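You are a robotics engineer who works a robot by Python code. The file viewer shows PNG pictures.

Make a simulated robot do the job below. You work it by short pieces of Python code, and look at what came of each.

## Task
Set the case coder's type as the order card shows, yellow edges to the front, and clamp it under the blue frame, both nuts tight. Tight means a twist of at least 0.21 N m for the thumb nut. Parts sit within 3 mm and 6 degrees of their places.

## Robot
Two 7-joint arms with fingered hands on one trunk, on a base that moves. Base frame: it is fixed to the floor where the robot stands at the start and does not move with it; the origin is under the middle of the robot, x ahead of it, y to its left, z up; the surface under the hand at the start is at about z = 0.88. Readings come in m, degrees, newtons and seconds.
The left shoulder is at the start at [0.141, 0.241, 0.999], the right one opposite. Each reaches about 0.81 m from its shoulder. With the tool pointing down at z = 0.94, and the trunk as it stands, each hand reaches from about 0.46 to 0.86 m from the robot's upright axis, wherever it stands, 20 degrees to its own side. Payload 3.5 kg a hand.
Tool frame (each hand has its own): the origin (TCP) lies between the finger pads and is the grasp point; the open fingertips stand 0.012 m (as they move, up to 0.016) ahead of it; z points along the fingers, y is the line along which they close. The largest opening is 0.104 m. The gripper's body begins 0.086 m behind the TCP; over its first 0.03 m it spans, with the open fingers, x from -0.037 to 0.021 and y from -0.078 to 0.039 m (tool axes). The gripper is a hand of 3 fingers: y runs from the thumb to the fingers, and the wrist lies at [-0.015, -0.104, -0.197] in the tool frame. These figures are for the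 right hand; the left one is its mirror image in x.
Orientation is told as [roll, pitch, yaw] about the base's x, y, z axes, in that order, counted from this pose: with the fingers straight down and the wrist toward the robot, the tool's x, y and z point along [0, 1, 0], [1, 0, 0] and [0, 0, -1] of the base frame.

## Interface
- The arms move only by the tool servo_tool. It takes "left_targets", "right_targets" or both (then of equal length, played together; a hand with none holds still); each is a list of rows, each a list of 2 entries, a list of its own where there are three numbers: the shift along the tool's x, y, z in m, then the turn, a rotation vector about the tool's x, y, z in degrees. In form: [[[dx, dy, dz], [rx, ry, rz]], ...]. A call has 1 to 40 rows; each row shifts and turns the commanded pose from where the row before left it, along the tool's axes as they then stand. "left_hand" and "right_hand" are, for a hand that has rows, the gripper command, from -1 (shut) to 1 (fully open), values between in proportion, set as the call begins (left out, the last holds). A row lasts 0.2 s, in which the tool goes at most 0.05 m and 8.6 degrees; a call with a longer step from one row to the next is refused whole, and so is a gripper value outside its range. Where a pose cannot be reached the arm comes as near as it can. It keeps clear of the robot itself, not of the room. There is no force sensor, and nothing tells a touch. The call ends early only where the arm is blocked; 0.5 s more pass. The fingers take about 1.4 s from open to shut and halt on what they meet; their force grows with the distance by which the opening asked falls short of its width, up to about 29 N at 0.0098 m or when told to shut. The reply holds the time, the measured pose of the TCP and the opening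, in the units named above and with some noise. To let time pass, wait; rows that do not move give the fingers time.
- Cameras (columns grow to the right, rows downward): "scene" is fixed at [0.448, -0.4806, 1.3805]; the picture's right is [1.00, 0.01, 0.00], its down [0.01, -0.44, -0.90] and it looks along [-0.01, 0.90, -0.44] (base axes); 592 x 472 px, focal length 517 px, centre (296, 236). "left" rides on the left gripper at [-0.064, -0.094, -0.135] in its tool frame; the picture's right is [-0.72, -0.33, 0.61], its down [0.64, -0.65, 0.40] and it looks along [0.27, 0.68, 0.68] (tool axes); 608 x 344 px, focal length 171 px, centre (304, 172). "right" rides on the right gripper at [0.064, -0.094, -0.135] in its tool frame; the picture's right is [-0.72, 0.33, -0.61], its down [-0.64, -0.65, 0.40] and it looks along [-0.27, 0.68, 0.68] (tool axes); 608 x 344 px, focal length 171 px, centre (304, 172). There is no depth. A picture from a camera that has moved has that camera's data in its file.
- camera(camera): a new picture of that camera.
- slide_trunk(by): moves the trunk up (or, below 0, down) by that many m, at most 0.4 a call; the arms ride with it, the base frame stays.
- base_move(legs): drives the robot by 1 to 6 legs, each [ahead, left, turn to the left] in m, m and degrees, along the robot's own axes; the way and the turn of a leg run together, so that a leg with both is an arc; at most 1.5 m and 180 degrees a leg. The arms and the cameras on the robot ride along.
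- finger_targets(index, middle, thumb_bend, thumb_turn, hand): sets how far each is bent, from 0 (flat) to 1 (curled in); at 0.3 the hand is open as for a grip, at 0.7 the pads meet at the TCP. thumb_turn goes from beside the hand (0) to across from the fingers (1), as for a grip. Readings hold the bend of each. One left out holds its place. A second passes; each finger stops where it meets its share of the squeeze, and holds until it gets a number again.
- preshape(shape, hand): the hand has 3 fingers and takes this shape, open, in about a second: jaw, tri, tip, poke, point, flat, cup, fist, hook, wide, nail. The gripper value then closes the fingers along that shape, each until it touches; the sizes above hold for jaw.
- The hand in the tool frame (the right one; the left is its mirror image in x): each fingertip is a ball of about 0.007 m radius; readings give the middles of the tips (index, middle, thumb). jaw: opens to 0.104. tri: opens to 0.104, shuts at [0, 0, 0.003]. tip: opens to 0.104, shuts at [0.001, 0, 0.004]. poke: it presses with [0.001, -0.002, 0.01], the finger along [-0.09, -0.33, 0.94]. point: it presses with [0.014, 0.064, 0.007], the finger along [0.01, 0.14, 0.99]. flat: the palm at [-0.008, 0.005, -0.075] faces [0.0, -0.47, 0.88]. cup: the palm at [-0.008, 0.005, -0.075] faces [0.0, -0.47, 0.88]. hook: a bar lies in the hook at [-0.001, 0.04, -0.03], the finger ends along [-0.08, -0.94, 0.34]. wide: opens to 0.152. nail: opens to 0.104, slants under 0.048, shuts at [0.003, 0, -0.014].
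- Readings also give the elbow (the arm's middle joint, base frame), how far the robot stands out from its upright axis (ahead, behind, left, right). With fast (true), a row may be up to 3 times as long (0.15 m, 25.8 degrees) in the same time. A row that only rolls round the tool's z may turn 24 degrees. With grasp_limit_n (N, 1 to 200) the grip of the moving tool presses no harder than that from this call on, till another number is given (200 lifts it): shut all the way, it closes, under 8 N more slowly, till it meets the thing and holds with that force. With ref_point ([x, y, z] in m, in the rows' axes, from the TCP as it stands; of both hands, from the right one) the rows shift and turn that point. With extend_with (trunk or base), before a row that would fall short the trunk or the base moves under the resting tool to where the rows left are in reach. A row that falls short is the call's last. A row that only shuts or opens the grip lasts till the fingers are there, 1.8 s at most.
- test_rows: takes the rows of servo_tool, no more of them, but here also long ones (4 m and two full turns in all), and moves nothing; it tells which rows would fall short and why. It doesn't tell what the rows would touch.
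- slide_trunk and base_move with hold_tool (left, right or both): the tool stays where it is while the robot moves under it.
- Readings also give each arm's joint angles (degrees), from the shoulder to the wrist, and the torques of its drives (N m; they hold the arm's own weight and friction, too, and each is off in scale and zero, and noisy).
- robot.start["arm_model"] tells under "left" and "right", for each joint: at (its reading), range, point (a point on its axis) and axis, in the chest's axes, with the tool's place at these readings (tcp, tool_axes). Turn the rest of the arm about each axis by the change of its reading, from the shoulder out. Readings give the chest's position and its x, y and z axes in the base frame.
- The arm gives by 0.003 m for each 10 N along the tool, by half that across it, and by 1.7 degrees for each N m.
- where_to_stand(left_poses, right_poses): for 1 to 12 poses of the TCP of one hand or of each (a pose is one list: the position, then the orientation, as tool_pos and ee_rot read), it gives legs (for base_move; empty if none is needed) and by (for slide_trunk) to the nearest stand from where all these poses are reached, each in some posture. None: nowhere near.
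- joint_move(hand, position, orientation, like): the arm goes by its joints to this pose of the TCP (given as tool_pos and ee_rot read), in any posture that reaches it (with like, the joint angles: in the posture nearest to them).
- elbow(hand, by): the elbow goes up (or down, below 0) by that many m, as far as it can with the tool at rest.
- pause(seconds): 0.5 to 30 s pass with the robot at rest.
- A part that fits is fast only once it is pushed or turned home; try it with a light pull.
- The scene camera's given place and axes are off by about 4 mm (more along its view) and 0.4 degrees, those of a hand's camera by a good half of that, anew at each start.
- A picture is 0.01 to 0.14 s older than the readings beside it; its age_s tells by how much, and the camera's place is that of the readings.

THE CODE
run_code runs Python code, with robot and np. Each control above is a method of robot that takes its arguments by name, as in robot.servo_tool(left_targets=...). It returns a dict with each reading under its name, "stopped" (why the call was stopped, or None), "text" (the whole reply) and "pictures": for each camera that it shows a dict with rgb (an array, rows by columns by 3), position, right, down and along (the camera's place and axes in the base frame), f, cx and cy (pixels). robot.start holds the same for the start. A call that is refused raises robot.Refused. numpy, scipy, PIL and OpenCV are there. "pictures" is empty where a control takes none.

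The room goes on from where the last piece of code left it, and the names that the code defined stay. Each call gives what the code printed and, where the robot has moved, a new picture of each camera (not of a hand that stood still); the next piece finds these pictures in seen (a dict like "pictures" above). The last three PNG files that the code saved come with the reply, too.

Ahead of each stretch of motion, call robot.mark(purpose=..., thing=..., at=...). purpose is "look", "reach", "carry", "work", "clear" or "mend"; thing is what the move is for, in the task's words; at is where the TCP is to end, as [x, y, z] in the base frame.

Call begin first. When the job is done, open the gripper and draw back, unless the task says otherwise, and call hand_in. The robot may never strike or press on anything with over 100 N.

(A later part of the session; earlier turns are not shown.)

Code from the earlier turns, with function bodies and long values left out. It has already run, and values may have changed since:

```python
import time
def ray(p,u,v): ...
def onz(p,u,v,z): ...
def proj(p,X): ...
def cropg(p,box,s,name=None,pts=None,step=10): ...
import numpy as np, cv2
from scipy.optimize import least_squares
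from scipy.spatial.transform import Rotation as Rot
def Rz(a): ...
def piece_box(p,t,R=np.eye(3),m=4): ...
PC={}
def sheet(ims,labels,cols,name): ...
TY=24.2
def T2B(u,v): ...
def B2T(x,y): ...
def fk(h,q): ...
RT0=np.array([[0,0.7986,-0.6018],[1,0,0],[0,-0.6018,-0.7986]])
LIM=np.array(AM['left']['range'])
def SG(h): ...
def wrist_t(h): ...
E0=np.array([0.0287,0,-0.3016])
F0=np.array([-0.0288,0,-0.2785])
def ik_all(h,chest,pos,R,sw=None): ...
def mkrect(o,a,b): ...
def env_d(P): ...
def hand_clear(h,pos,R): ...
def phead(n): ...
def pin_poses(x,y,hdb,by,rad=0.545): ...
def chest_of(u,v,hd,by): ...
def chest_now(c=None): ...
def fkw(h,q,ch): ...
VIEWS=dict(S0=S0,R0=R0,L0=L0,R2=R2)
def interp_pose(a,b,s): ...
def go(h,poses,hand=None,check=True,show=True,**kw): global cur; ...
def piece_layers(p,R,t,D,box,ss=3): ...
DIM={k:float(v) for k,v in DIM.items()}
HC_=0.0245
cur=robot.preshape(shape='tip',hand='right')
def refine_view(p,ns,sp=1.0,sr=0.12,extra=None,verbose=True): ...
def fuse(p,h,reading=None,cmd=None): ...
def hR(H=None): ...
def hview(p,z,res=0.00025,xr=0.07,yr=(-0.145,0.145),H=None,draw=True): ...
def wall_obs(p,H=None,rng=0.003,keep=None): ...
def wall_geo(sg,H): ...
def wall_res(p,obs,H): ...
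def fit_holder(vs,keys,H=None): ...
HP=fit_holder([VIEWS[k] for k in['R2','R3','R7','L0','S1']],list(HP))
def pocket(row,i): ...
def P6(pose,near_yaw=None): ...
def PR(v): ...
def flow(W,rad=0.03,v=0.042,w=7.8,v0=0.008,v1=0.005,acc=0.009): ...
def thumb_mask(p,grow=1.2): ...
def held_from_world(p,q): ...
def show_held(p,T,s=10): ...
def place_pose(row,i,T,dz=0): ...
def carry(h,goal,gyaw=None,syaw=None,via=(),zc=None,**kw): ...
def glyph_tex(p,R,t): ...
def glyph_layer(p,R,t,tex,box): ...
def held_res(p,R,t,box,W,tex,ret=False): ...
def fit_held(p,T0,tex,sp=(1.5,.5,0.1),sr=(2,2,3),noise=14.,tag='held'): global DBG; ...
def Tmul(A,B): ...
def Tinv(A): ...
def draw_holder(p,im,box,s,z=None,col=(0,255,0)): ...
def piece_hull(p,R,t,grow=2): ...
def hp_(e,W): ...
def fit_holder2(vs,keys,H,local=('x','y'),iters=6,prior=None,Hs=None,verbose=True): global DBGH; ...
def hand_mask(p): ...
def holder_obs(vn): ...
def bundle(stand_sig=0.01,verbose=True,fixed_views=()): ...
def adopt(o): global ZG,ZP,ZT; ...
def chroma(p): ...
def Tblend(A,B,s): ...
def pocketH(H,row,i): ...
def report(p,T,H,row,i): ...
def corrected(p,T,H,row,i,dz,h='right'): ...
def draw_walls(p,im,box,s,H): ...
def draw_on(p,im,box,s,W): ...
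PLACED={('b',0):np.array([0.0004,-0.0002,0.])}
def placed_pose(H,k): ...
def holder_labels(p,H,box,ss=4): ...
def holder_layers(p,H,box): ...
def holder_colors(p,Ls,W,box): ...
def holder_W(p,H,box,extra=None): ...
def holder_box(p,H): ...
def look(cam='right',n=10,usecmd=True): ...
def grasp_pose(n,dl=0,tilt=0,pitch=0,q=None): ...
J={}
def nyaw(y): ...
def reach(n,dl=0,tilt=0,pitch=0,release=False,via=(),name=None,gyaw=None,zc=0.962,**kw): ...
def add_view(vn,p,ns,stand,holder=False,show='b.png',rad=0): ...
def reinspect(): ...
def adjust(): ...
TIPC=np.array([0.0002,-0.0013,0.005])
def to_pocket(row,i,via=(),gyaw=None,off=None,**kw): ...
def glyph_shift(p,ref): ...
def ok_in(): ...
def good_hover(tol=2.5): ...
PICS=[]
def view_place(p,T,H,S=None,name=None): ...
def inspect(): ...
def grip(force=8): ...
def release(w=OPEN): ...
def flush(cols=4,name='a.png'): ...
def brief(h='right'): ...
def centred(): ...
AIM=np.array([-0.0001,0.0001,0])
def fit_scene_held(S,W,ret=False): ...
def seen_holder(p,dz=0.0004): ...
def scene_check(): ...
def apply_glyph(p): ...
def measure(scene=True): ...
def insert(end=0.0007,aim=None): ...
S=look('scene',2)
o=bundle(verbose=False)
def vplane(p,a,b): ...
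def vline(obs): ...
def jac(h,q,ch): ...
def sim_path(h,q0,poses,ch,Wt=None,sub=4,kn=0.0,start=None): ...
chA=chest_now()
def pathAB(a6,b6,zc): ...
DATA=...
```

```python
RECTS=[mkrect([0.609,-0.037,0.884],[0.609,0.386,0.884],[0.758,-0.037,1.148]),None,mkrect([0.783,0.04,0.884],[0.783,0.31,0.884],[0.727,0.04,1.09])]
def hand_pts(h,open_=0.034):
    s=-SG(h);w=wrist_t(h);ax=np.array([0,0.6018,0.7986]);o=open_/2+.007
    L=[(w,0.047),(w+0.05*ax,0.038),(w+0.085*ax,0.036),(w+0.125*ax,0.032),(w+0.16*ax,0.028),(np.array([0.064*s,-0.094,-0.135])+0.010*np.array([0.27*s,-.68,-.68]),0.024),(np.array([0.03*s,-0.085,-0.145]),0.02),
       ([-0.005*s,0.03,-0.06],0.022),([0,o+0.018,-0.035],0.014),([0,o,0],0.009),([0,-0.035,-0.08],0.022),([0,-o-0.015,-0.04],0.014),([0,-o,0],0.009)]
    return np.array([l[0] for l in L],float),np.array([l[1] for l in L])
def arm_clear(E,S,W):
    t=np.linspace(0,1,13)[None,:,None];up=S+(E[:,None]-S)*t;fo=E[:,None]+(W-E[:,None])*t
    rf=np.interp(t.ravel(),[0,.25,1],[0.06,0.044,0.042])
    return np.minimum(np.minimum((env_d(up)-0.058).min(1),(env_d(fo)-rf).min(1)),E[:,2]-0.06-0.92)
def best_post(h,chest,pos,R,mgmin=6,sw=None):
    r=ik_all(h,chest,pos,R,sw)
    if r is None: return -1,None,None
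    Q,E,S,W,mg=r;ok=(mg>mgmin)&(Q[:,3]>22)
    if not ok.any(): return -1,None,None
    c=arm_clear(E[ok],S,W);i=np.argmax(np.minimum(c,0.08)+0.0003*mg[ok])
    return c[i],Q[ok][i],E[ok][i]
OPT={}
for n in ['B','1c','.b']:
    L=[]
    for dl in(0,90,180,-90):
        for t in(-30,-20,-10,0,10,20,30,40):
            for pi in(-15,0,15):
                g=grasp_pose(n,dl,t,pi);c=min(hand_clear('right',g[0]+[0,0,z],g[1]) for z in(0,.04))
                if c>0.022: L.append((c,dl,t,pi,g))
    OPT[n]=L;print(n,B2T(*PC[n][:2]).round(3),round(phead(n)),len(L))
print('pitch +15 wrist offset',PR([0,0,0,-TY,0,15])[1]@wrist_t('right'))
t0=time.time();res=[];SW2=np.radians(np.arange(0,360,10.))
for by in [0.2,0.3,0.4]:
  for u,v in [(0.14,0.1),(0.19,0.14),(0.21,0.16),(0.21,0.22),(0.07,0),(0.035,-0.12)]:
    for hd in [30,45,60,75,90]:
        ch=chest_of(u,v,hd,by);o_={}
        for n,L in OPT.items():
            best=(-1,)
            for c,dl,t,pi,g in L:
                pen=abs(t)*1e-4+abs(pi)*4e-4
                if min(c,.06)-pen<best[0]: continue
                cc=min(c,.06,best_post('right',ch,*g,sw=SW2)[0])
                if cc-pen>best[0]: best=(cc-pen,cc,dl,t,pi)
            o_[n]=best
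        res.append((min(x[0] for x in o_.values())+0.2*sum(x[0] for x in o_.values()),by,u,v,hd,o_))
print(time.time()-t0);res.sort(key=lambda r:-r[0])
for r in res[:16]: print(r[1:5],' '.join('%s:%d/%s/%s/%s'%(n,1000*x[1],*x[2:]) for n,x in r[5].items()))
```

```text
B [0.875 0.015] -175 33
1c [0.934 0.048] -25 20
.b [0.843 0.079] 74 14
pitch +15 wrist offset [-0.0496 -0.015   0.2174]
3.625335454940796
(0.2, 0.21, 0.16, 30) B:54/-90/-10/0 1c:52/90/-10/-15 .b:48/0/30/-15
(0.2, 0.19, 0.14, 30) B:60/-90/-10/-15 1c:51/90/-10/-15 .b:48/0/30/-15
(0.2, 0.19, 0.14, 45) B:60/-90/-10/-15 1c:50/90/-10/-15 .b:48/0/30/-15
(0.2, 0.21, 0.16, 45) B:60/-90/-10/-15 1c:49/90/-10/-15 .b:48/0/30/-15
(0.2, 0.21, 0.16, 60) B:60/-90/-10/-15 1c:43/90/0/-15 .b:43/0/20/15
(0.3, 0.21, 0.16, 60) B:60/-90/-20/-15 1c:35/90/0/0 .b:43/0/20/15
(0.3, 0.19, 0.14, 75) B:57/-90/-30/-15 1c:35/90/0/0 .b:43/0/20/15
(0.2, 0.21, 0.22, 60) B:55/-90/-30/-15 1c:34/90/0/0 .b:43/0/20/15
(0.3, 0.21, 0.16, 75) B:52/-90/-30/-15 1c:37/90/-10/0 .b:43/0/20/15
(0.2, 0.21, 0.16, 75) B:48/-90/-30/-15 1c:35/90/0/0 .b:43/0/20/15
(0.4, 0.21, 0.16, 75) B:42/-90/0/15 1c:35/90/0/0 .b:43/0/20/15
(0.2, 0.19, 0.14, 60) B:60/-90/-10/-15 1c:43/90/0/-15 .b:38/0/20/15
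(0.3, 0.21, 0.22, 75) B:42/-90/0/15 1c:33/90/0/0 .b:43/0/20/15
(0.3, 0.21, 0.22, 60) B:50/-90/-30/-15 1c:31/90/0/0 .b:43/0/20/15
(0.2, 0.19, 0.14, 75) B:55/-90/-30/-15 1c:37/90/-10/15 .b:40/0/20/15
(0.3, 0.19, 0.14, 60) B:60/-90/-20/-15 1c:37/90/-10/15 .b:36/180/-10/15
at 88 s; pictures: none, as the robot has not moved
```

```python
def opts(n,pitches=(0,),dls=(0,90,180,-90),tilts=(-30,-20,-10,0,10,20,30,40),cmin=0.022):
    L=[]
    for dl in dls:
        for t in tilts:
            for pi in pitches:
                g=grasp_pose(n,dl,t,pi);c=min(hand_clear('right',g[0]+[0,0,z],g[1]) for z in(0,.04))
                if c>cmin: L.append((c,dl,t,pi,g))
    return L
OPT={n:opts(n) for n in['B','1c','.b']}
OPT.update({n:opts(n,dls=(0,180)) for n in['1b','1a','2b','2c','2e']})
SLOT={'B':('f',1),'1c':('f',3),'.b':('b',5),'1b':('b',6),'1a':('f',6),'2b':('b',7),'2c':('f',5),'2e':('f',4)}
def place_nom(n,dl,t,pi,dz=0):
    R=PR([0,0,0,HP['yaw']-TY+dl,t,pi])[1];return pocket(*SLOT[n])+[0,0,HC_+dz]-R@TIPC,R
def place_margin(ch,g):
    r=ik_all('right',ch,*g,SW2)
    if r is None: return -9
    Q,E,S,W,mg=r;El=(E-ch[0])@ch[1];ok=(Q[:,1]<90)&(arm_clear(E,S,W)>.02)&~((El[:,1]>-0.17)&(El[:,0]<0.2))
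    return mg[ok].max() if ok.any() else -9
t0=time.time();res=[]
for by in [0.2,0.27,0.34]:
  for u,v in [(0.16,0.115),(0.19,0.14),(0.21,0.16),(0.21,0.2)]:
    for hd in [30,40,50,60,70,80]:
        ch=chest_of(u,v,hd,by);o_={}
        for n,L in OPT.items():
            best=(-1,-1,0,0,0)
            for c,dl,t,pi,g in L:
                pen=abs(t)*1e-4
                if min(c,.05)-pen<best[0]: continue
                cc=min(c,.05,best_post('right',ch,*g,sw=SW2)[0])
                if cc-pen>best[0]: best=(cc-pen,cc,dl,t,pi)
            o_[n]=best+(place_margin(ch,place_nom(n,*best[2:])),place_margin(chest_of(u,v,hd,0.42),place_nom(n,*best[2:])))
        res.append((min(x[0] for x in o_.values())+0.1*sum(x[0] for x in o_.values()),by,u,v,hd,o_))
print(time.time()-t0);res.sort(key=lambda r:-r[0])
for r in res[:22]: print(r[1:5],' '.join('%s:%d/%s/%s[%d,%d]'%(n,1000*x[1],x[2],x[3],x[5],x[6]) for n,x in r[5].items()))
```

```text
7.239763498306274
(0.27, 0.21, 0.16, 70) B:42/-90/0[28,31] 1c:36/90/-10[-9,23] .b:35/0/20[-9,26] 1b:50/0/0[-9,20] 1a:50/0/0[2,17] 2b:50/0/-30[11,17] 2c:50/180/0[2,32] 2e:45/180/20[21,51]
(0.27, 0.21, 0.16, 60) B:42/-90/0[30,25] 1c:35/90/0[-9,26] .b:34/0/20[-9,28] 1b:50/0/0[1,23] 1a:50/0/0[6,20] 2b:50/0/-30[15,15] 2c:50/180/0[10,39] 2e:45/180/20[25,48]
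(0.34, 0.21, 0.16, 80) B:32/-90/0[34,33] 1c:35/90/0[0,18] .b:33/180/0[14,30] 1b:48/0/0[5,22] 1a:50/0/0[10,19] 2b:50/0/-30[15,17] 2c:50/0/10[10,22] 2e:45/180/20[26,43]
(0.27, 0.21, 0.2, 70) B:34/-90/0[28,31] 1c:35/90/0[-9,18] .b:30/180/0[1,31] 1b:50/0/0[-9,22] 1a:50/0/0[-9,21] 2b:50/0/-30[4,13] 2c:50/180/0[-9,27] 2e:45/180/20[13,44]
(0.2, 0.21, 0.16, 60) B:38/-90/-10[30,28] 1c:35/90/0[-9,26] .b:31/0/20[-9,28] 1b:50/0/0[-9,23] 1a:50/0/0[-9,20] 2b:50/0/-30[8,15] 2c:50/180/0[0,39] 2e:45/180/20[18,48]
(0.2, 0.21, 0.16, 70) B:35/-90/0[27,31] 1c:35/90/0[-9,22] .b:31/0/20[-9,26] 1b:50/0/0[-9,20] 1a:50/0/0[-9,17] 2b:50/0/-30[0,17] 2c:50/180/0[-9,32] 2e:46/180/30[12,50]
(0.2, 0.21, 0.16, 50) B:45/-90/0[21,13] 1c:35/90/0[-9,31] .b:29/180/-10[7,46] 1b:50/0/0[-9,21] 1a:50/0/0[2,19] 2b:50/0/-30[15,14] 2c:50/180/0[9,47] 2e:45/180/20[29,39]
(0.34, 0.21, 0.16, 60) B:41/-90/0[26,25] 1c:33/90/0[9,26] .b:29/180/-10[21,38] 1b:50/0/0[14,23] 1a:50/0/0[11,20] 2b:50/0/-30[15,15] 2c:50/180/0[22,39] 2e:45/180/20[43,48]
(0.27, 0.21, 0.2, 60) B:33/-90/0[29,28] 1c:35/90/0[-9,22] .b:28/180/0[8,37] 1b:50/0/0[-9,23] 1a:50/0/0[1,21] 2b:50/0/-30[10,14] 2c:50/180/0[3,33] 2e:45/180/20[22,49]
(0.34, 0.21, 0.2, 80) B:30/90/0[1,19] 1c:31/90/-10[0,17] .b:34/180/0[9,26] 1b:37/180/0[8,25] 1a:50/0/-20[14,13] 2b:50/180/40[29,49] 2c:50/0/10[8,23] 2e:45/180/20[19,37]
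(0.2, 0.19, 0.14, 60) B:40/-90/-10[27,27] 1c:32/90/0[-9,29] .b:29/180/-10[4,43] 1b:50/0/0[-9,21] 1a:50/0/0[-9,18] 2b:50/0/-30[11,14] 2c:50/180/0[5,44] 2e:45/180/20[25,48]
(0.27, 0.19, 0.14, 70) B:33/-90/0[29,32] 1c:35/90/0[-9,24] .b:29/180/-10[7,36] 1b:50/0/0[-9,22] 1a:50/0/0[2,18] 2b:50/0/-30[13,16] 2c:50/180/0[7,36] 2e:45/180/20[26,54]
(0.2, 0.21, 0.2, 50) B:35/-90/-10[29,24] 1c:33/90/0[-9,26] .b:29/180/-10[0,40] 1b:50/0/0[-9,27] 1a:50/0/0[-9,24] 2b:50/0/-30[7,14] 2c:50/180/0[1,40] 2e:45/180/20[20,45]
(0.2, 0.21, 0.16, 40) B:50/-90/0[10,-3] 1c:32/90/0[-9,37] .b:28/0/20[-9,36] 1b:50/0/0[4,24] 1a:50/0/0[7,20] 2b:50/0/-30[12,14] 2c:50/180/0[18,45] 2e:45/180/20[37,26]
(0.2, 0.21, 0.2, 60) B:31/-90/0[28,28] 1c:35/90/0[-9,22] .b:29/180/-10[-9,33] 1b:50/0/0[-9,23] 1a:50/0/0[-9,21] 2b:50/0/-30[0,14] 2c:50/180/0[-9,33] 2e:45/180/20[11,49]
(0.34, 0.21, 0.16, 70) B:32/-90/-10[34,33] 1c:37/90/-10[5,23] .b:29/180/-10[15,32] 1b:50/0/0[9,20] 1a:50/0/0[14,17] 2b:50/0/-30[13,17] 2c:50/180/0[15,32] 2e:45/180/20[34,51]
(0.34, 0.19, 0.14, 70) B:31/-90/0[28,32] 1c:35/90/0[6,24] .b:29/180/-10[19,36] 1b:50/0/0[10,22] 1a:50/0/0[11,18] 2b:50/0/-30[15,16] 2c:50/180/0[20,36] 2e:45/180/20[39,54]
(0.27, 0.21, 0.16, 80) B:28/90/0[-9,22] 1c:35/90/0[-9,18] .b:30/180/0[1,30] 1b:49/0/0[-9,22] 1a:50/0/0[-9,19] 2b:50/180/40[7,47] 2c:50/180/0[-9,27] 2e:45/180/20[13,43]
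(0.34, 0.21, 0.2, 70) B:30/-90/0[32,31] 1c:35/90/0[1,18] .b:29/180/-10[11,28] 1b:50/0/0[5,22] 1a:50/0/0[10,21] 2b:50/0/-30[13,13] 2c:50/0/10[10,26] 2e:45/180/20[26,44]
(0.2, 0.21, 0.2, 70) B:28/90/-10[-9,23] 1c:35/90/0[-9,18] .b:29/180/-10[-9,28] 1b:49/0/0[-9,22] 1a:50/0/0[-9,21] 2b:50/0/-30[-9,13] 2c:49/180/0[-9,27] 2e:45/180/20[2,44]
(0.2, 0.19, 0.14, 70) B:30/-90/-20[30,35] 1c:32/90/0[-9,24] .b:29/180/-10[-9,36] 1b:50/0/0[-9,22] 1a:50/0/0[-9,18] 2b:50/0/-30[2,16] 2c:50/180/0[-9,36] 2e:46/180/30[23,46]
(0.34, 0.21, 0.2, 60) B:29/-90/0[30,28] 1c:29/90/0[4,22] .b:29/180/-10[16,33] 1b:50/0/0[8,23] 1a:50/0/0[13,21] 2b:50/0/-30[11,14] 2c:50/180/0[16,33] 2e:45/180/20[34,49]
at 88 s; pictures: none, as the robot has not moved
```

```python
S=look('scene',2);x,y,th=cur['robot x, y, heading'];pts=[]
def ring(r,z): a=np.radians(np.arange(0,360,15));return np.c_[x+r*np.cos(a),y+r*np.sin(a),np.full(24,z)]
def ringpic(p,box,s):
    im=cropg(p,box,s,step=20)
    for r,z,col in[(0.06,0.88,(255,0,0)),(0.09,0.88,(255,255,0)),(0.12,0.88,(0,255,0)),(0.12,1.02,(0,255,255))]:
        V=ring(r,z)
        if ((V-p['position'])@p['along']).min()>.05: cv2.polylines(im,[np.int32((proj(p,V)-box[:2])*s)],True,col,1)
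    return im
sheet([ringpic(S,(0,150,160,472),2),ringpic(VIEWS['R14'],(20,0,280,120),3),ringpic(VIEWS['R15'],(150,0,350,100),3)],['']*3,3,'a.png')
def line_plane(p,a,b):
    n=np.cross(ray(p,*a),ray(p,*b));n/=np.linalg.norm(n);return n,n@p['position']
for a,b in[((92,212),(130,465)),((82,216),(115,465)),((15,325),(75,470))]:
    n,d=line_plane(S,a,b)
    for z in(0.88,0.8): print(z,'offset of the rod across the view',round((d-n@[x,y,z])/np.linalg.norm(n[:2]),3),end='; ')
    print()
for k in [(0.15,0.225,75),(0.15,0.225,90),(0.075,0.375,90),(0.075,0.3,90)]: print(k,B2T(*k[:2]).round(3),robot.where_to_stand(**pin_poses(*k,0.3))['text'].replace('\n',' '))
```

```text
0.88 offset of the rod across the view -0.165; 0.8 offset of the rod across the view -0.162; 
0.88 offset of the rod across the view -0.145; 0.8 offset of the rod across the view -0.14; 
0.88 offset of the rod across the view -0.009; 0.8 offset of the rod across the view -0.016; 
(0.15, 0.225, 75) [0.229 0.144] legs: [[0.075, -0.15, 0.0], [0.0, 0.0, 30.0]] by: 0.1
(0.15, 0.225, 90) [0.229 0.144] legs: None by: None
(0.075, 0.375, 90) [0.222 0.311] legs: None by: None
(0.075, 0.3, 90) [0.191 0.243] legs: [[0.15, 0.0, 0.0], [0.0, 0.0, 30.0]] by: 0.1
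at 88 s; pictures: scene
```

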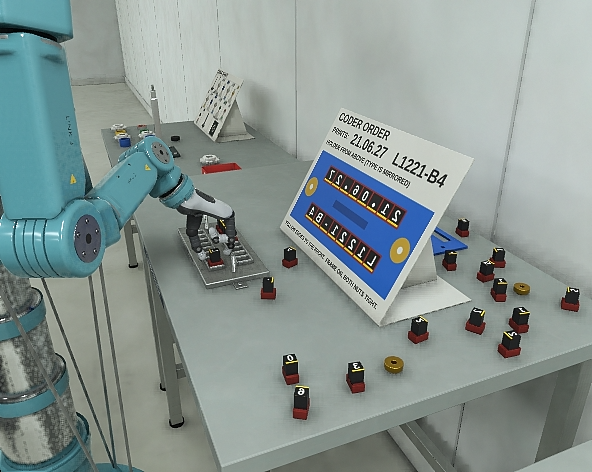

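View /workdir/runs/start0/a.png

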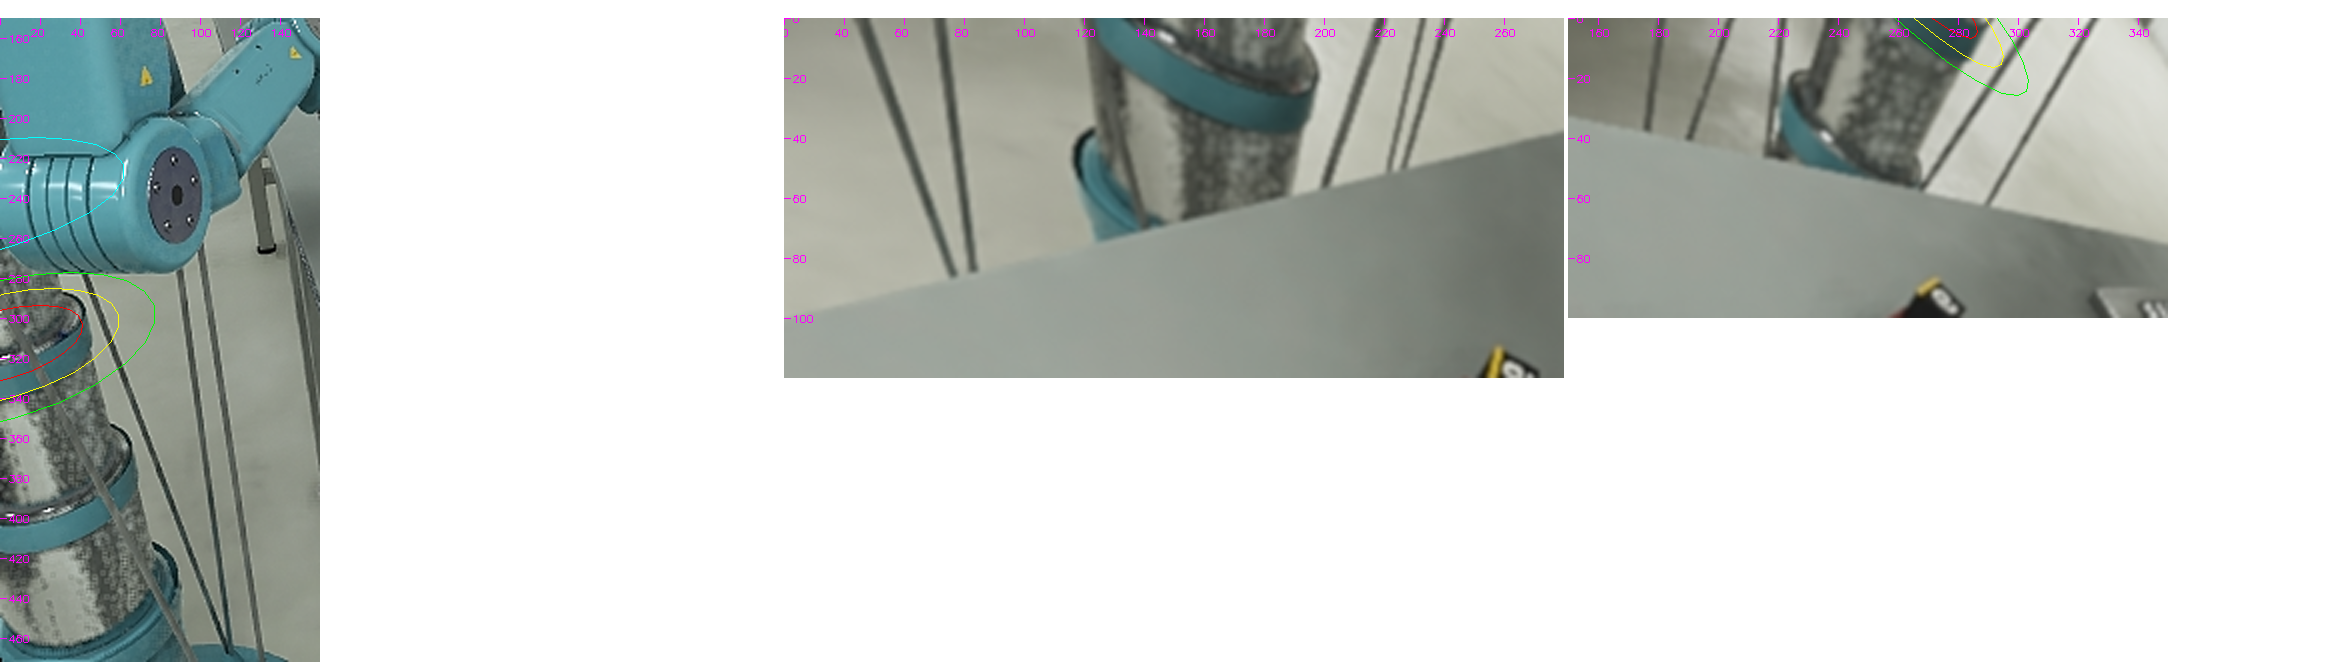

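```python
LN=[(VIEWS['R14'],a,b) for a,b in[((47,0),(77,86)),((72,0),(83,84)),((120,0),(142,70)),((221,0),(200,56)),((233,0),(222,51)),((241,0),(227,50))]]+[(VIEWS['R15'],a,b) for a,b in[((181,0),(176.5,38)),((204,0),(190,41)),((220,0),(217,45)),((326,0),(289,62))]]+[(S,a,b) for a,b in[((92,212),(130,465)),((82,216),(115,465)),((43,280),(114,465)),((15,325),(75,470))]]
PLN=[line_plane(*l) for l in LN]
def rods(z):
    r1,a1,r2,a2,ph=z;out=[]
    for k in range(3):
        for s in(-1,1):
            A=np.radians(th+ph+120*k+s*a1);B=np.radians(th+ph+120*k+s*a2)
            out.append(([x+r1*np.cos(A),y+r1*np.sin(A),0.88],[x+r2*np.cos(B),y+r2*np.sin(B),0.55]))
    return np.array(out)
def f(z):
    Rr=rods(z);out=[]
    for n,d in PLN:
        e=Rr@n-d;out+=list(e[np.argmin((e**2).sum(1))])
    return np.array(out)
best=sorted([(r.cost,r.x.round(3).tolist()) for r in[least_squares(f,[r0,a1,r0,a2,ph],loss='soft_l1',f_scale=.004,x_scale=[.01,3,.01,3,3]) for ph in range(0,120,15) for a1,a2 in[(15,35),(25,45),(10,25)] for r0 in(.14,.18)]])
print(best[:4]);z=best[0][1];print(np.abs(f(z)).max())
for hd in range(20,100,10):
    P=rods(z)[:,0,:2]-[x,y];d=np.radians(th-hd);print(hd,round((P@[np.cos(d),np.sin(d)]).max(),3),end=' | ')
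```

```text
[(np.float64(0.0008163626876668436), [0.175, 18.484, 0.194, 8.132, 53.856]), (np.float64(0.0013558441050748368), [0.149, 28.616, 0.177, 47.472, 109.237]), (np.float64(0.0013558441050751083), [0.149, 28.616, 0.177, 47.472, 109.237]), (np.float64(0.0013558441050970386), [0.149, 28.616, 0.177, 47.471, 109.237])]
0.04055914820798298
20 0.155 | 30 0.167 | 40 0.173 | 50 0.175 | 60 0.171 | 70 0.169 | 80 0.174 | 90 0.174 |
at 88 s; pictures: none, as the robot has not moved
```

```python
OPT={n:opts(n,(-15,-8,0,8,15)) for n in['B','1c','.b']}
OPT.update({n:opts(n,dls=(0,180)) for n in['1b','1a','2b','2c','2e']})
t0=time.time();res=[]
for by in [0.15,0.22,0.3]:
  for u,v in [(0.135,0.1),(0.135,0.16),(0.10,0.05)]:
    for hd in [30,40,50,60,70,80,90]:
        ch=chest_of(u,v,hd,by);o_={}
        for n,L in OPT.items():
            best=(-1,-1,0,0,0)
            for c,dl,t,pi,g in L:
                pen=abs(t)*1e-4+abs(pi)*3e-4
                if min(c,.05)-pen<best[0]: continue
                cc=min(c,.05,best_post('right',ch,*g,sw=SW2)[0])
                if cc-pen>best[0]: best=(cc-pen,cc,dl,t,pi)
            o_[n]=best+(place_margin(ch,place_nom(n,*best[2:])),place_margin(chest_of(u,v,hd,0.4),place_nom(n,*best[2:])))
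        res.append((min(x[0] for x in o_.values())+0.1*sum(x[0] for x in o_.values()),by,u,v,hd,o_))
print(time.time()-t0);res.sort(key=lambda r:-r[0])
for r in res[:14]: print(r[1:5],' '.join('%s:%d/%s/%s/%s[%d,%d]'%(n,1000*x[1],x[2],x[3],x[4],x[5],x[6]) for n,x in r[5].items()))
```

```text
7.773789405822754
(0.15, 0.135, 0.1, 40) B:50/-90/-10/0[9,-9] 1c:50/90/-10/-15[-9,43] .b:48/0/30/-15[2,35] 1b:50/0/0/0[11,24] 1a:50/0/0/0[12,20] 2b:50/0/-30/0[17,15] 2c:50/180/0/0[32,38] 2e:46/180/30/0[26,-9]
(0.15, 0.135, 0.1, 50) B:50/-90/0/-8[12,-9] 1c:46/90/-10/-15[-9,37] .b:46/0/30/-15[-9,35] 1b:50/0/0/0[2,21] 1a:50/0/0/0[4,19] 2b:50/0/-30/0[20,18] 2c:50/180/0/0[21,51] 2e:45/180/20/0[37,30]
(0.15, 0.1, 0.05, 50) B:48/-90/-10/0[14,-9] 1c:47/90/-10/-15[1,47] .b:35/0/30/-15[4,35] 1b:50/0/0/0[14,26] 1a:50/0/0/0[14,23] 2b:50/0/-30/0[18,20] 2c:50/180/0/0[37,43] 2e:45/180/20/0[34,-9]
(0.15, 0.135, 0.1, 30) B:48/-90/-10/0[-5,-9] 1c:50/90/-10/-15[7,43] .b:33/0/20/-15[9,29] 1b:50/0/0/0[20,25] 1a:50/0/0/0[13,19] 2b:50/0/-30/0[8,10] 2c:50/180/0/0[37,23] 2e:46/180/30/0[12,-9]
(0.15, 0.1, 0.05, 40) B:47/-90/-10/0[-2,-9] 1c:48/90/-10/-15[10,46] .b:33/0/20/-15[17,29] 1b:50/0/0/0[24,28] 1a:50/0/0/0[21,22] 2b:50/0/-30/0[16,13] 2c:50/180/0/0[44,24] 2e:45/180/20/0[26,-9]
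(0.15, 0.1, 0.05, 60) B:50/-90/-10/-8[12,-9] 1c:42/90/0/-15[-9,41] .b:33/0/20/-15[-9,31] 1b:50/0/0/0[4,22] 1a:50/0/0/0[4,20] 2b:50/0/-30/0[14,19] 2c:50/180/0/0[26,55] 2e:45/180/20/0[35,30]
(0.22, 0.135, 0.1, 50) B:50/-90/-10/-8[12,-9] 1c:41/90/0/-15[2,38] .b:33/0/20/-15[8,28] 1b:50/0/0/0[10,21] 1a:50/0/0/0[11,19] 2b:50/0/-30/0[17,18] 2c:50/180/0/0[30,51] 2e:45/180/20/0[39,30]
(0.15, 0.135, 0.1, 60) B:50/-90/-10/-8[19,-9] 1c:41/90/0/-15[-9,32] .b:33/0/20/-15[-9,30] 1b:50/0/0/0[-9,19] 1a:50/0/0/0[-9,17] 2b:50/0/-30/0[11,18] 2c:50/180/0/0[11,52] 2e:45/180/20/0[31,41]
(0.22, 0.135, 0.1, 40) B:50/-90/-10/-8[-3,-9] 1c:41/90/-10/-15[8,43] .b:33/0/20/-15[11,29] 1b:50/0/0/0[19,24] 1a:50/0/0/0[17,20] 2b:50/0/-30/0[17,15] 2c:50/180/0/0[41,38] 2e:45/180/20/0[32,-9]
(0.15, 0.135, 0.16, 40) B:50/-90/-10/-8[12,-9] 1c:35/90/0/-15[-9,36] .b:33/0/20/-15[-9,34] 1b:50/0/0/0[-9,25] 1a:50/0/0/0[-9,23] 2b:50/0/-30/0[17,16] 2c:50/180/0/0[19,48] 2e:45/180/20/0[38,29]
(0.22, 0.135, 0.1, 60) B:50/-90/-10/-8[17,-9] 1c:33/90/0/-15[-9,32] .b:32/0/20/-15[2,30] 1b:50/0/0/0[2,19] 1a:50/0/0/0[3,17] 2b:50/0/-30/0[13,18] 2c:50/180/0/0[20,52] 2e:45/180/20/0[42,41]
(0.15, 0.135, 0.16, 30) B:50/-90/-10/-8[0,-9] 1c:35/90/-10/-15[-9,40] .b:30/0/20/-15[1,33] 1b:50/0/0/0[6,23] 1a:50/0/0/0[6,21] 2b:50/0/-30/0[15,14] 2c:50/180/0/0[30,36] 2e:45/180/20/0[30,8]
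(0.22, 0.1, 0.05, 60) B:50/-90/-10/-8[9,-9] 1c:35/90/-10/-15[3,39] .b:28/0/20/-15[8,31] 1b:50/0/0/0[12,22] 1a:50/0/0/0[12,20] 2b:50/0/-30/0[13,19] 2c:50/180/0/0[35,55] 2e:45/180/20/0[36,30]
(0.22, 0.1, 0.05, 50) B:50/-90/-10/-8[-9,-9] 1c:37/90/-10/-15[11,47] .b:27/0/20/-15[12,29] 1b:50/0/0/0[22,26] 1a:50/0/0/0[19,23] 2b:50/0/-30/0[17,20] 2c:50/180/0/0[45,43] 2e:45/180/20/0[34,-9]
at 88 s; pictures: none, as the robot has not moved
```

```python
Ln=look('left',8,usecmd=False)
sheet([cropg(Ln,(485,225,608,344),5,step=20),cropg(VIEWS['R16'],(0,155,125,344),3,step=20),cropg(S,(0,200,150,472),2,step=20)],['']*3,3,'a.png')
for nm,p,uv in [('S',S,(114,466)),('S',S,(131,468))]: print(nm,(onz(p,*uv,0.3)-[x,y,0])@Rz(th))
```

```text
S [0.1674 0.0804 0.3   ]
S [0.1907 0.042  0.3   ]
at 88 s; pictures: a.png
```

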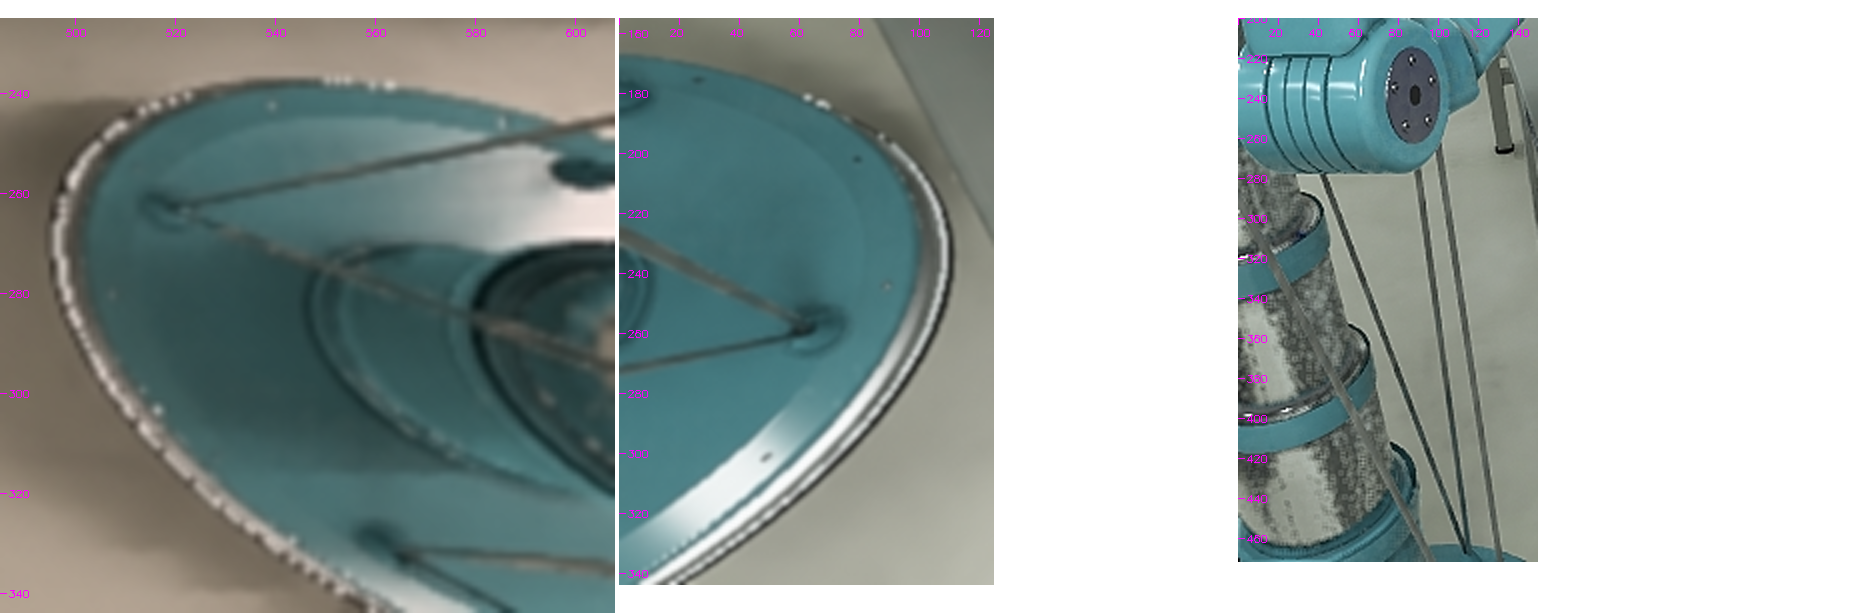

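```python
OPT={n:opts(n,(-15,-10,-5,0,8),tilts=(-30,-20,-10,0,10,20,30)) for n in['B','1c','.b']}
for by,u,v,hd in [(0.2,0.13,0.1,45),(0.2,0.13,0.1,60),(0.2,0.13,0.1,75),(0.27,0.14,0.105,45),(0.27,0.14,0.105,55),(0.27,0.14,0.105,65),(0.27,0.14,0.105,75),(0.27,0.14,0.105,85),(0.27,0.14,0.2,70),(0.1,0.09,0.04,50),(0.1,0.09,0.04,70)]:
    ch=chest_of(u,v,hd,by);s=''
    for n,L in OPT.items():
        s+=' | '+n
        for pi0 in(8,0,-5,-10,-15):
            b=max([(min(c,best_post('right',ch,*g,sw=SW2)[0]),dl,t) for c,dl,t,pi,g in L if pi==pi0] or [(-1,0,0)])
            s+=' %d/%d/%d'%(max(-9,1000*b[0]),b[1],b[2])
    print((by,u,v,hd),s)
```

```text
(0.2, 0.13, 0.1, 45)  | B 26/180/30 44/-90/-20 59/-90/-20 71/-90/-20 73/-90/-10 | 1c -9/90/-10 6/90/-10 19/90/-10 31/90/0 42/90/-10 | .b -9/180/-10 2/0/20 15/0/20 28/0/20 33/0/20
(0.2, 0.13, 0.1, 60)  | B 26/180/30 38/-90/-20 51/-90/-20 64/-90/-20 72/-90/-20 | 1c 11/90/-10 2/90/0 13/90/0 24/90/0 34/90/0 | .b 8/180/-10 0/0/20 11/0/20 21/0/20 31/0/20
(0.2, 0.13, 0.1, 75)  | B 26/180/30 26/-90/-20 41/-90/-30 53/-90/-30 60/-90/-30 | 1c 11/90/-10 0/90/-10 -8/90/-10 5/90/-10 15/90/-10 | .b 14/180/-10 7/180/-10 0/180/-10 0/0/20 8/0/20
(0.27, 0.14, 0.105, 45)  | B 26/180/30 41/-90/-20 54/-90/-20 67/-90/-20 72/-90/-20 | 1c -9/90/-10 -4/90/-10 9/90/-10 21/90/-10 32/90/-10 | .b -9/180/0 -9/0/20 -5/0/20 9/0/20 21/0/20
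(0.27, 0.14, 0.105, 55)  | B 26/180/30 37/-90/-20 51/-90/-20 63/-90/-20 72/-90/-20 | 1c 4/90/-10 -2/90/-10 9/90/-10 21/90/-10 32/90/-10 | .b -1/180/-10 -9/0/20 2/0/20 14/0/20 25/0/20
(0.27, 0.14, 0.105, 65)  | B 26/180/30 29/-90/-20 44/-90/-30 59/-90/-30 62/-90/-20 | 1c 19/90/-10 4/90/-10 0/90/0 12/90/-10 24/90/-10 | .b 10/180/0 -1/180/-10 -3/0/20 7/0/20 17/0/20
(0.27, 0.14, 0.105, 75)  | B 26/180/30 25/-90/-30 40/-90/-30 52/-90/-30 59/-90/-30 | 1c 22/90/-10 10/90/-10 1/90/-10 2/90/-10 11/90/-10 | .b 22/180/-10 16/180/-10 3/180/0 -7/0/20 0/0/20
(0.27, 0.14, 0.105, 85)  | B 26/180/30 18/90/-10 28/-90/-30 37/-90/-30 39/-90/-30 | 1c 16/90/-10 2/90/-10 -4/0/-10 -9/90/-20 -4/90/-20 | .b 26/180/-10 17/180/-10 9/180/-10 -1/180/-10 -9/180/0
(0.27, 0.14, 0.2, 70)  | B 21/90/-10 12/-90/-30 22/-90/-30 26/-90/-30 19/-90/-30 | 1c 12/90/-10 -2/90/-10 -5/0/-10 -9/0/-20 -9/90/-20 | .b 20/180/-10 17/180/-10 7/180/-10 -1/180/0 -9/180/-10
(0.1, 0.09, 0.04, 50)  | B 28/-90/-10 50/-90/-10 62/-90/-10 74/-90/-10 83/-90/-10 | 1c -7/90/-10 14/90/-10 28/90/0 40/90/0 51/90/-10 | .b -9/0/20 12/0/20 27/0/20 33/0/20 45/0/30
(0.1, 0.09, 0.04, 70)  | B 26/180/30 35/-90/-20 48/-90/-20 59/-90/-20 67/-90/-20 | 1c -9/90/-10 -5/90/-10 7/90/-10 18/90/-10 29/90/-10 | .b -9/180/-10 -9/0/20 2/0/20 15/0/20 26/0/20
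at 88 s; pictures: none, as the robot has not moved
```

```python
import math
def fkq(h,q):
    s=SG(h);a=np.radians(q);c=np.cos(a);n=np.sin(a)
    Ry=lambda i:np.array([[c[i],0,-n[i]],[0,1,0],[n[i],0,c[i]]])
    Rz_=lambda i:np.array([[c[i],-s*n[i],0],[s*n[i],c[i],0],[0,0,1]])
    R1=Ry(0);R2=R1@np.array([[1,0,0],[0,c[1],-s*n[1]],[0,s*n[1],c[1]]]);R3=R2@Rz_(2);R4=R3@Ry(3);R5=R4@Rz_(4);R6=R5@Ry(5);R=R6@Rz_(6)@RT0
    S=np.array([0.02,0.2405*s,0]);E=S+R3@E0;W=E+R4@F0;p=W-R@wrist_t(h)
    A=np.array([[0,-1,0],s*R1[:,0],s*R2[:,2],-R3[:,1],s*R4[:,2],-R5[:,1],s*R6[:,2]]);D=p-np.array([S,S,S,E,W,W,W])
    return p,R,S,E,W,np.concatenate([A[:,[1,2,0]]*D[:,[2,0,1]]-A[:,[2,0,1]]*D[:,[1,2,0]],A],1).T
def simq(h,q0,poses,ch,sub=2):
    c,Rc=ch;q=np.array(q0,float);out=[];p,R,S,E,W,Jm=fkq(h,q);I6=1e-5*np.eye(6)
    for gp_,gR_ in poses:
        tp,tR=Rc.T@(gp_-c),Rc.T@gR_
        for k in range(sub+1):
            M=tR@R.T;e=np.r_[tp-p,0.5*(M[2,1]-M[1,2]),0.5*(M[0,2]-M[2,0]),0.5*(M[1,0]-M[0,1])]/max(1,sub-k)
            q=q+np.clip(np.degrees(Jm.T@np.linalg.solve(Jm@Jm.T+I6,e)),-25,25);p,R,S,E,W,Jm=fkq(h,q)
        out.append(np.r_[q,c+Rc@E,c+Rc@W,np.linalg.norm(tp-p)])
    return np.array(out),c+Rc@S
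def torso_d(P,ch):
    L=(P-ch[0])@ch[1];r=np.hypot(L[...,0],L[...,1])-np.interp(L[...,2],[-.37,-.1,.05],[.165,.15,.12]);dz=np.maximum(-.38-L[...,2],0)
    return np.where(dz>0,np.hypot(np.maximum(r,0),dz),r)
def evalpath(h,q0,poses,ch,extra=None):
    O,S=simq(h,q0,poses,ch);Q,E,W=O[:,:7],O[:,7:10],O[:,10:13];t=np.linspace(0,1,11)[None,:,None]
    fo=E[:,None]+(W-E)[:,None]*t;up=S+(E[:,None]-S)*t;rf=np.interp(t.ravel(),[0,.25,1],[0.06,0.044,0.042])
    HPt,hr=hand_pts(h);Ph=np.array([p+HPt@R.T for p,R in poses])
    ca=np.minimum(np.minimum((env_d(up)-.058).min(1),(env_d(fo)-rf).min(1)),E[:,2]-0.98);chd=(env_d(Ph)-hr).min(1)
    if extra is not None: chd=np.minimum(chd,[env_d(p+extra@R.T).min() for p,R in poses])
    sc=np.minimum((torso_d(fo,ch)-rf).min(1),(torso_d(Ph,ch)-hr).min(1));mg=np.minimum(Q-LIM[:,0],LIM[:,1]-Q);mg[:,3]=np.minimum(mg[:,3],Q[:,3]-14)
    return dict(arm=ca.min(),hand=chd.min(),self=sc.min(),mg=mg.min(),jm=int(mg.min(0).argmin())+1,err=O[:,-1].max(),q=Q[-1],Q=Q,E=E,n=len(poses),dq=np.abs(np.diff(np.r_[[q0],Q],axis=0)).max(),ca=ca,ch=chd)
def cost_of(r,cw=0.045,mw=14):
    return 2000*max(0,cw-r['arm'])+1500*max(0,cw-r['hand'])+1000*max(0,0.02-r['self'])+2.5*max(0,mw-r['mg'])+5000*max(0,r['err']-.002)+0.8*r['n']+0.5*max(0,r['dq']-18)
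def summ(r): return 'arm %d hand %d self %d margin %d(j%d) err %.1f rows %d dq %d q %s'%(1e3*r['arm'],1e3*r['hand'],1e3*r['self'],r['mg'],r['jm'],1e3*r['err'],r['n'],r['dq'],np.round(r['q']).astype(int).tolist())
def tv(u,v,z,yaw,tilt=0,pitch=0): return np.r_[T2B(u,v),z,yaw,tilt,pitch]
def build(a,b,via,zc,rad=0.025,rv=0.12):
    a1=a.copy();a1[2]=max(zc,a[2]);b1=b.copy();b1[2]=max(zc,b[2]);W=[a];rr=[]
    if a1[2]-a[2]>.002: W.append(a1);rr.append(rad)
    for x in via: x=np.array(x);x[2]=max(x[2],zc);W.append(x);rr.append(rv)
    if b1[2]-b[2]>.002: W.append(b1);rr.append(rad)
    return flow(W+[b],rad=rr+[0])
def plan(h,q0,a,b,via0,ch,zc,iters=120,seed=0,cw=0.045,mw=14,endcost=None,extra=None):
    rng=np.random.default_rng(seed);sd=np.array([.03,.03,.02,12,6,4])
    def f(v):
        r=evalpath(h,q0,build(a,b,v,zc),ch,extra);return cost_of(r,cw,mw)+(endcost(r) if endcost else 0),r
    v=np.array(via0,float);c,r=f(v);k=1.
    for it in range(iters):
        v2=v+rng.normal(size=v.shape)*sd*k*(rng.random(v.shape)<0.5);c2,r2=f(v2)
        if c2<c-0.05: v,c,r=v2,c2,r2;k=min(k*1.3,2)
        else: k=max(k*0.97,.25)
    return v,c,r
def start_q(h,ch,pose,like):
    Q,E,S,W,mg=ik_all(h,ch,*pose);i=np.argmin(np.abs(Q-like).sum(1)+1e3*(mg<5));return Q[i]
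t0=time.time()
GR={'1b':(0,0),'1a':(0,0),'2b':(0,-20),'2c':(0,10),'2e':(180,20)}
for u,v,hd,by in [(0.135,0.1,40,0.28),(0.135,0.1,55,0.28),(0.135,0.17,45,0.28)]:
    ch=chest_of(u,v,hd,by);print((u,v,hd,by))
    for n,(dl,t) in GR.items():
        pl=place_nom(n,dl,t,0,0.011);a=P6(pl,dl);b=P6(grasp_pose(n,dl,t),nyaw(phead(n)+dl))
        q0=start_q('right',ch,pl,[0,15,-35,110,-25,-80,65] if dl==0 else [50,20,-85,80,100,-70,-110])
        vi,c,r=plan('right',q0,a,b,[tv(0.56,-0.13,0.98,(a[3]+b[3])/2,t)],ch,0.972,40)
        print('  ',n,round(c),q0.round(),summ(r),B2T(*vi[0,:2]).round(2),vi[0,2:].round(2))
print(time.time()-t0)
```

```text
(0.135, 0.1, 40, 0.28)
   1b 226 [   6.  -11.  -37.  118.  -47. -109.   56.] arm 3 hand 44 self -37 margin -12(j4) err 0.0 rows 22 dq 18 q [23, 57, -4, 57, 86, -66, -60] [ 0.59 -0.14] [ 0.91  9.27 28.29  6.85]
   1a 279 [  -2.  -17.  -43.  118.  -57. -107.   57.] arm 7 hand 52 self -85 margin -18(j4) err 0.1 rows 21 dq 22 q [-80, 104, 31, 53, 177, -53, -108] [ 0.56 -0.15] [ 0.95 49.9   5.7   0.  ]
   2b 286 [  88.    7. -115.  106.   68. -108.  138.] arm 73 hand 35 self 37 margin -86(j3) err 0.0 rows 25 dq 17 q [97, 39, -221, 60, -114, -90, 159] [ 0.59 -0.1 ] [  0.95 112.02 -28.98  -7.83]
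   2c 249 [  -1.  -12.  -46.  121.  -50. -103.   67.] arm 6 hand 48 self -63 margin -15(j4) err 0.0 rows 20 dq 15 q [-64, 62, 44, 105, 42, -36, 65] [ 0.6  -0.12] [ 0.91 -1.76 25.54 -2.39]
   2e 50 [ 69.   6. -83.  65. 105. -94. -74.] arm 84 hand 41 self 124 margin 4(j4) err 0.0 rows 28 dq 9 q [45, 107, -101, 124, 152, 25, -28] [ 0.5  -0.12] [ 0.91 65.19 10.23  2.46]
(0.135, 0.1, 55, 0.28)
   1b 242 [  -3.   -9.  -26.  130.  -51. -110.   55.] arm 6 hand 42 self -37 margin -18(j4) err 0.0 rows 29 dq 14 q [-22, 57, 40, 66, 92, -66, -62] [ 0.6  -0.14] [  0.91 -57.63  14.83   6.57]
   1a 299 [ -10.  -15.  -35.  129.  -62. -108.   58.] arm 18 hand 60 self -80 margin -36(j1) err 0.1 rows 24 dq 21 q [-67, 72, 41, 57, -34, 59, 81] [ 0.53 -0.13] [ 0.86  8.68 25.69 -7.2 ]
   2b 335 [  88.   22. -117.  119.   71. -109.  152.] arm 40 hand 31 self 45 margin -99(j3) err 0.0 rows 24 dq 21 q [90, 54, -229, 65, -106, -97, 148] [ 0.57 -0.09] [  0.9  104.22 -15.75  -0.83]
   2c 222 [  -7.   -6.  -39.  131.  -52. -108.   71.] arm 7 hand 69 self -38 margin -14(j6) err 0.0 rows 22 dq 12 q [-24, 16, 75, 105, 41, -72, 4] [ 0.59 -0.15] [  0.93 -53.46 -19.86   0.71]
   2e 66 [ 67.  30. -83.  87. 108. -85. -65.] arm 58 hand 41 self 121 margin -1(j2) err 0.0 rows 28 dq 10 q [82, 137, -135, 123, 160, 12, -51] [ 0.5  -0.12] [ 0.96 75.86 11.9   4.46]
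(0.135, 0.17, 45, 0.28)
   1b 225 [  -8.   -5.  -31.  136.  -49. -107.   51.] arm 7 hand 47 self -28 margin -17(j4) err 0.0 rows 26 dq 18 q [0, 68, 7, 52, 107, -64, -73] [ 0.59 -0.14] [  0.92 -30.2   32.08  12.51]
   1a 243 [ -13.   -6.  -42.  136.  -57. -109.   57.] arm 12 hand 57 self -52 margin -18(j4) err 0.0 rows 30 dq 15 q [0, 65, 25, 37, 97, -84, -97] [ 0.61 -0.14] [  0.97 -51.25   9.62   7.82]
   2b 326 [  -6.  -17.  -28.  126.  -67. -109.   32.] arm 14 hand 37 self -81 margin -37(j1) err 0.1 rows 25 dq 23 q [-86, 94, 33, 49, -14, 82, 6] [ 0.51 -0.12] [  0.93  78.51 -32.18  -6.67]
   2c 217 [ -15.   -3.  -42.  137.  -52. -101.   65.] arm 12 hand 47 self -48 margin -12(j4) err 0.0 rows 22 dq 10 q [-13, 23, 72, 96, 40, -76, -7] [ 0.61 -0.13] [  0.97 -43.54 -28.87   0.93]
   2e 62 [ 67.  28. -85.  93. 107. -87. -65.] arm 74 hand 35 self 107 margin 3(j2) err 0.0 rows 28 dq 7 q [80, 128, -130, 115, 154, 4, -45] [ 0.52 -0.07] [ 0.91 35.25 14.53 -0.47]
15.514820575714111
at 88 s; pictures: none, as the robot has not moved
```

```python
def pick_postures(h,ch,g,k=3):
    r=ik_all(h,ch,*g,np.radians(np.arange(0,360,8.)))
    if r is None: return []
    Q,E,S,W,mg=r;c=arm_clear(E,S,W);ok=(mg>4)&(Q[:,1]<95)&(Q[:,5]<0)&(c>0)
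    if not ok.any(): return []
    sc=np.where(ok,np.minimum(c,.06)+0.0005*np.minimum(mg,25),-9);idx=[i for i in np.argsort(-sc) if ok[i] and sc[i]>sc.max()-0.012]
    idx=sorted(idx,key=lambda i:E[i,2]);return [Q[idx[j]] for j in sorted({int(round(x)) for x in np.linspace(0,len(idx)-1,k)})]
def exit_via(n,a,b):
    u,v=B2T(*a[:2]);V=[]
    if u>0.8: V.append(tv(min(u,0.84)-0.02,min(v,-0.06)-0.05,0.975,a[3],a[4],a[5]))
    V.append(tv(0.62,-0.13,0.98,a[3]*.7+b[3]*.3,a[4],a[5]));return V
def plan_pick(n,dl,t,pi,ch,iters=30,seed=0,ya=None,k=3):
    g=grasp_pose(n,dl,t,pi);a=P6(g,nyaw(phead(n)+dl) if ya is None else ya);b=P6(place_nom(n,dl,t,pi,0.011),dl);best=None
    for q0 in pick_postures('right',ch,g,k):
        vi,c,r=plan('right',q0,a,b,exit_via(n,a,b),ch,0.972,iters//4,seed)
        if best is None or c<best[1]: best=(vi,c,r,q0)
    if best is None: return None
    return plan('right',best[3],a,b,best[0],ch,0.972,iters,seed+1)+(best[3],)
t0=time.time()
GR={'1b':(0,0,0),'1a':(0,0,0),'2b':(0,-10,0),'2c':(0,10,0),'2e':(180,20,0),'1c':(90,0,-5),'.b':(0,20,-5)}
for u,v,hd,by in [(0.09,0.04,40,0.1),(0.06,-0.02,40,0.05),(0.09,0.04,30,0.15),(0.11,0.07,40,0.18)]:
    ch=chest_of(u,v,hd,by);print((u,v,hd,by))
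    for n,gr in GR.items():
        P=plan_pick(n,*gr,ch,36)
        print('  ',n,*(['-'] if P is None else [round(P[1]),P[3].round().astype(int).tolist(),summ(P[2])]))
print(time.time()-t0)
```

```text
(0.09, 0.04, 40, 0.1)
   1b 135 [69, 80, -45, 71, 105, -69, -42] arm 85 hand 46 self 65 margin -28(j2) err 1.5 rows 26 dq 31 q [-33, 176, 57, 121, 96, -77, 144]
   1a 154 [21, 76, 16, 70, 101, -88, -60] arm 49 hand 55 self 35 margin -37(j2) err 0.0 rows 33 dq 17 q [-30, 184, 62, 121, 103, -77, 151]
   2b 81 [139, 84, -129, 71, 131, -99, -122] arm 66 hand 29 self 76 margin 0(j4) err 0.0 rows 26 dq 17 q [132, 9, -110, 117, 93, -100, 138]
   2c 116 [-60, 61, 81, 119, 64, -67, 53] arm 72 hand 65 self 20 margin -25(j2) err 0.0 rows 20 dq 16 q [-67, 173, 88, 124, 74, -115, 157]
   2e 127 [-61, 50, 80, 140, 70, -60, 54] arm 56 hand 46 self 170 margin -27(j2) err 0.0 rows 28 dq 10 q [-73, 175, 87, 68, 135, -96, -68]
   1c 112 [97, 54, -72, 33, 109, -66, -53] arm 17 hand 38 self 85 margin 4(j4) err 0.0 rows 28 dq 15 q [102, 30, -84, 126, 59, -68, 53]
   .b 178 [111, 56, -114, 41, 153, -72, -56] arm 18 hand 24 self 48 margin -15(j4) err 0.0 rows 26 dq 18 q [121, 15, -103, 131, 64, -105, 162]
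(0.06, -0.02, 40, 0.05)
   1b 61 [121, 73, -99, 65, 114, -67, -39] arm 60 hand 47 self 78 margin -2(j4) err 0.0 rows 24 dq 17 q [130, 10, -98, 106, 84, -106, 132]
   1a 90 [83, 82, -49, 67, 111, -83, -55] arm 63 hand 48 self 23 margin -12(j6) err 0.0 rows 27 dq 20 q [116, 3, -83, 107, 78, -124, 138]
   2b 56 [127, 77, -106, 66, 130, -104, -114] arm 61 hand 33 self 80 margin 6(j4) err 0.0 rows 24 dq 17 q [135, 7, -104, 103, 93, -106, 126]
   2c 394 [134, -1, 100, 118, -71, -66, -76] arm 75 hand 74 self -129 margin -77(j2) err 0.0 rows 21 dq 13 q [110, -100, 78, 111, -106, -68, 34]
   2e 128 [114, -13, 85, 139, -62, -106, -81] arm 61 hand 46 self 22 margin -28(j2) err 0.0 rows 28 dq 13 q [117, -45, 100, 37, -75, -131, -115]
   1c -
   .b -
(0.09, 0.04, 30, 0.15)
   1b 62 [80, 56, -60, 54, 100, -67, -47] arm 83 hand 55 self 90 margin -1(j6) err 0.0 rows 30 dq 15 q [98, 4, -92, 107, 59, -114, 128]
   1a 138 [56, 50, -3, 57, 73, -96, -65] arm 42 hand 49 self 55 margin -29(j6) err 0.0 rows 30 dq 15 q [74, -6, -75, 109, 32, -138, 115]
   2b 71 [99, 62, -98, 56, 131, -95, -127] arm 112 hand 39 self 94 margin -2(j4) err 0.0 rows 24 dq 22 q [102, 1, -96, 103, 68, -115, 126]
   2c 154 [-4, 66, 23, 112, 49, -74, 52] arm 65 hand 59 self 48 margin -40(j2) err 0.2 rows 21 dq 22 q [-58, 187, 70, 112, 75, -88, 154]
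   2e 121 [124, -10, 124, 133, -52, -78, -102] arm 57 hand 45 self 21 margin -24(j2) err 0.0 rows 30 dq 10 q [110, -44, 146, 30, -116, -110, -117]
   1c -
   .b -
(0.11, 0.07, 40, 0.18)
   1b 82 [125, 77, -141, 67, 140, -46, -62] arm 83 hand 42 self 91 margin -7(j6) err 0.0 rows 27 dq 21 q [117, 10, -117, 122, 75, -93, 153]
   1a 223 [17, 88, -21, 65, 130, -65, -76] arm 35 hand 50 self 31 margin -56(j5) err 0.1 rows 25 dq 32 q [64, 5, -75, 123, 211, 145, -55]
   2b 102 [113, 83, -123, 67, 135, -89, -133] arm 110 hand 36 self 85 margin -12(j4) err 0.0 rows 24 dq 23 q [106, 13, -107, 119, 75, -109, 143]
   2c 127 [-30, 48, 54, 115, 49, -73, 38] arm 51 hand 74 self 38 margin -29(j2) err 0.0 rows 22 dq 18 q [-68, 176, 68, 126, 69, -99, 167]
   2e 126 [-45, 39, 56, 135, 58, -62, 41] arm 63 hand 45 self 160 margin -27(j2) err 0.0 rows 28 dq 9 q [-80, 174, 73, 70, 138, -86, -77]
   1c 142 [86, 50, -81, 21, 126, -60, -67] arm 4 hand 38 self 77 margin 2(j4) err 0.0 rows 28 dq 18 q [84, 32, -88, 127, 44, -64, 52]
   .b 211 [89, 53, -100, 30, 150, -72, -64] arm 6 hand 24 self 51 margin -18(j4) err 0.0 rows 26 dq 18 q [96, 18, -106, 131, 44, -112, 161]
41.10946583747864
at 88 s; pictures: none, as the robot has not moved
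```

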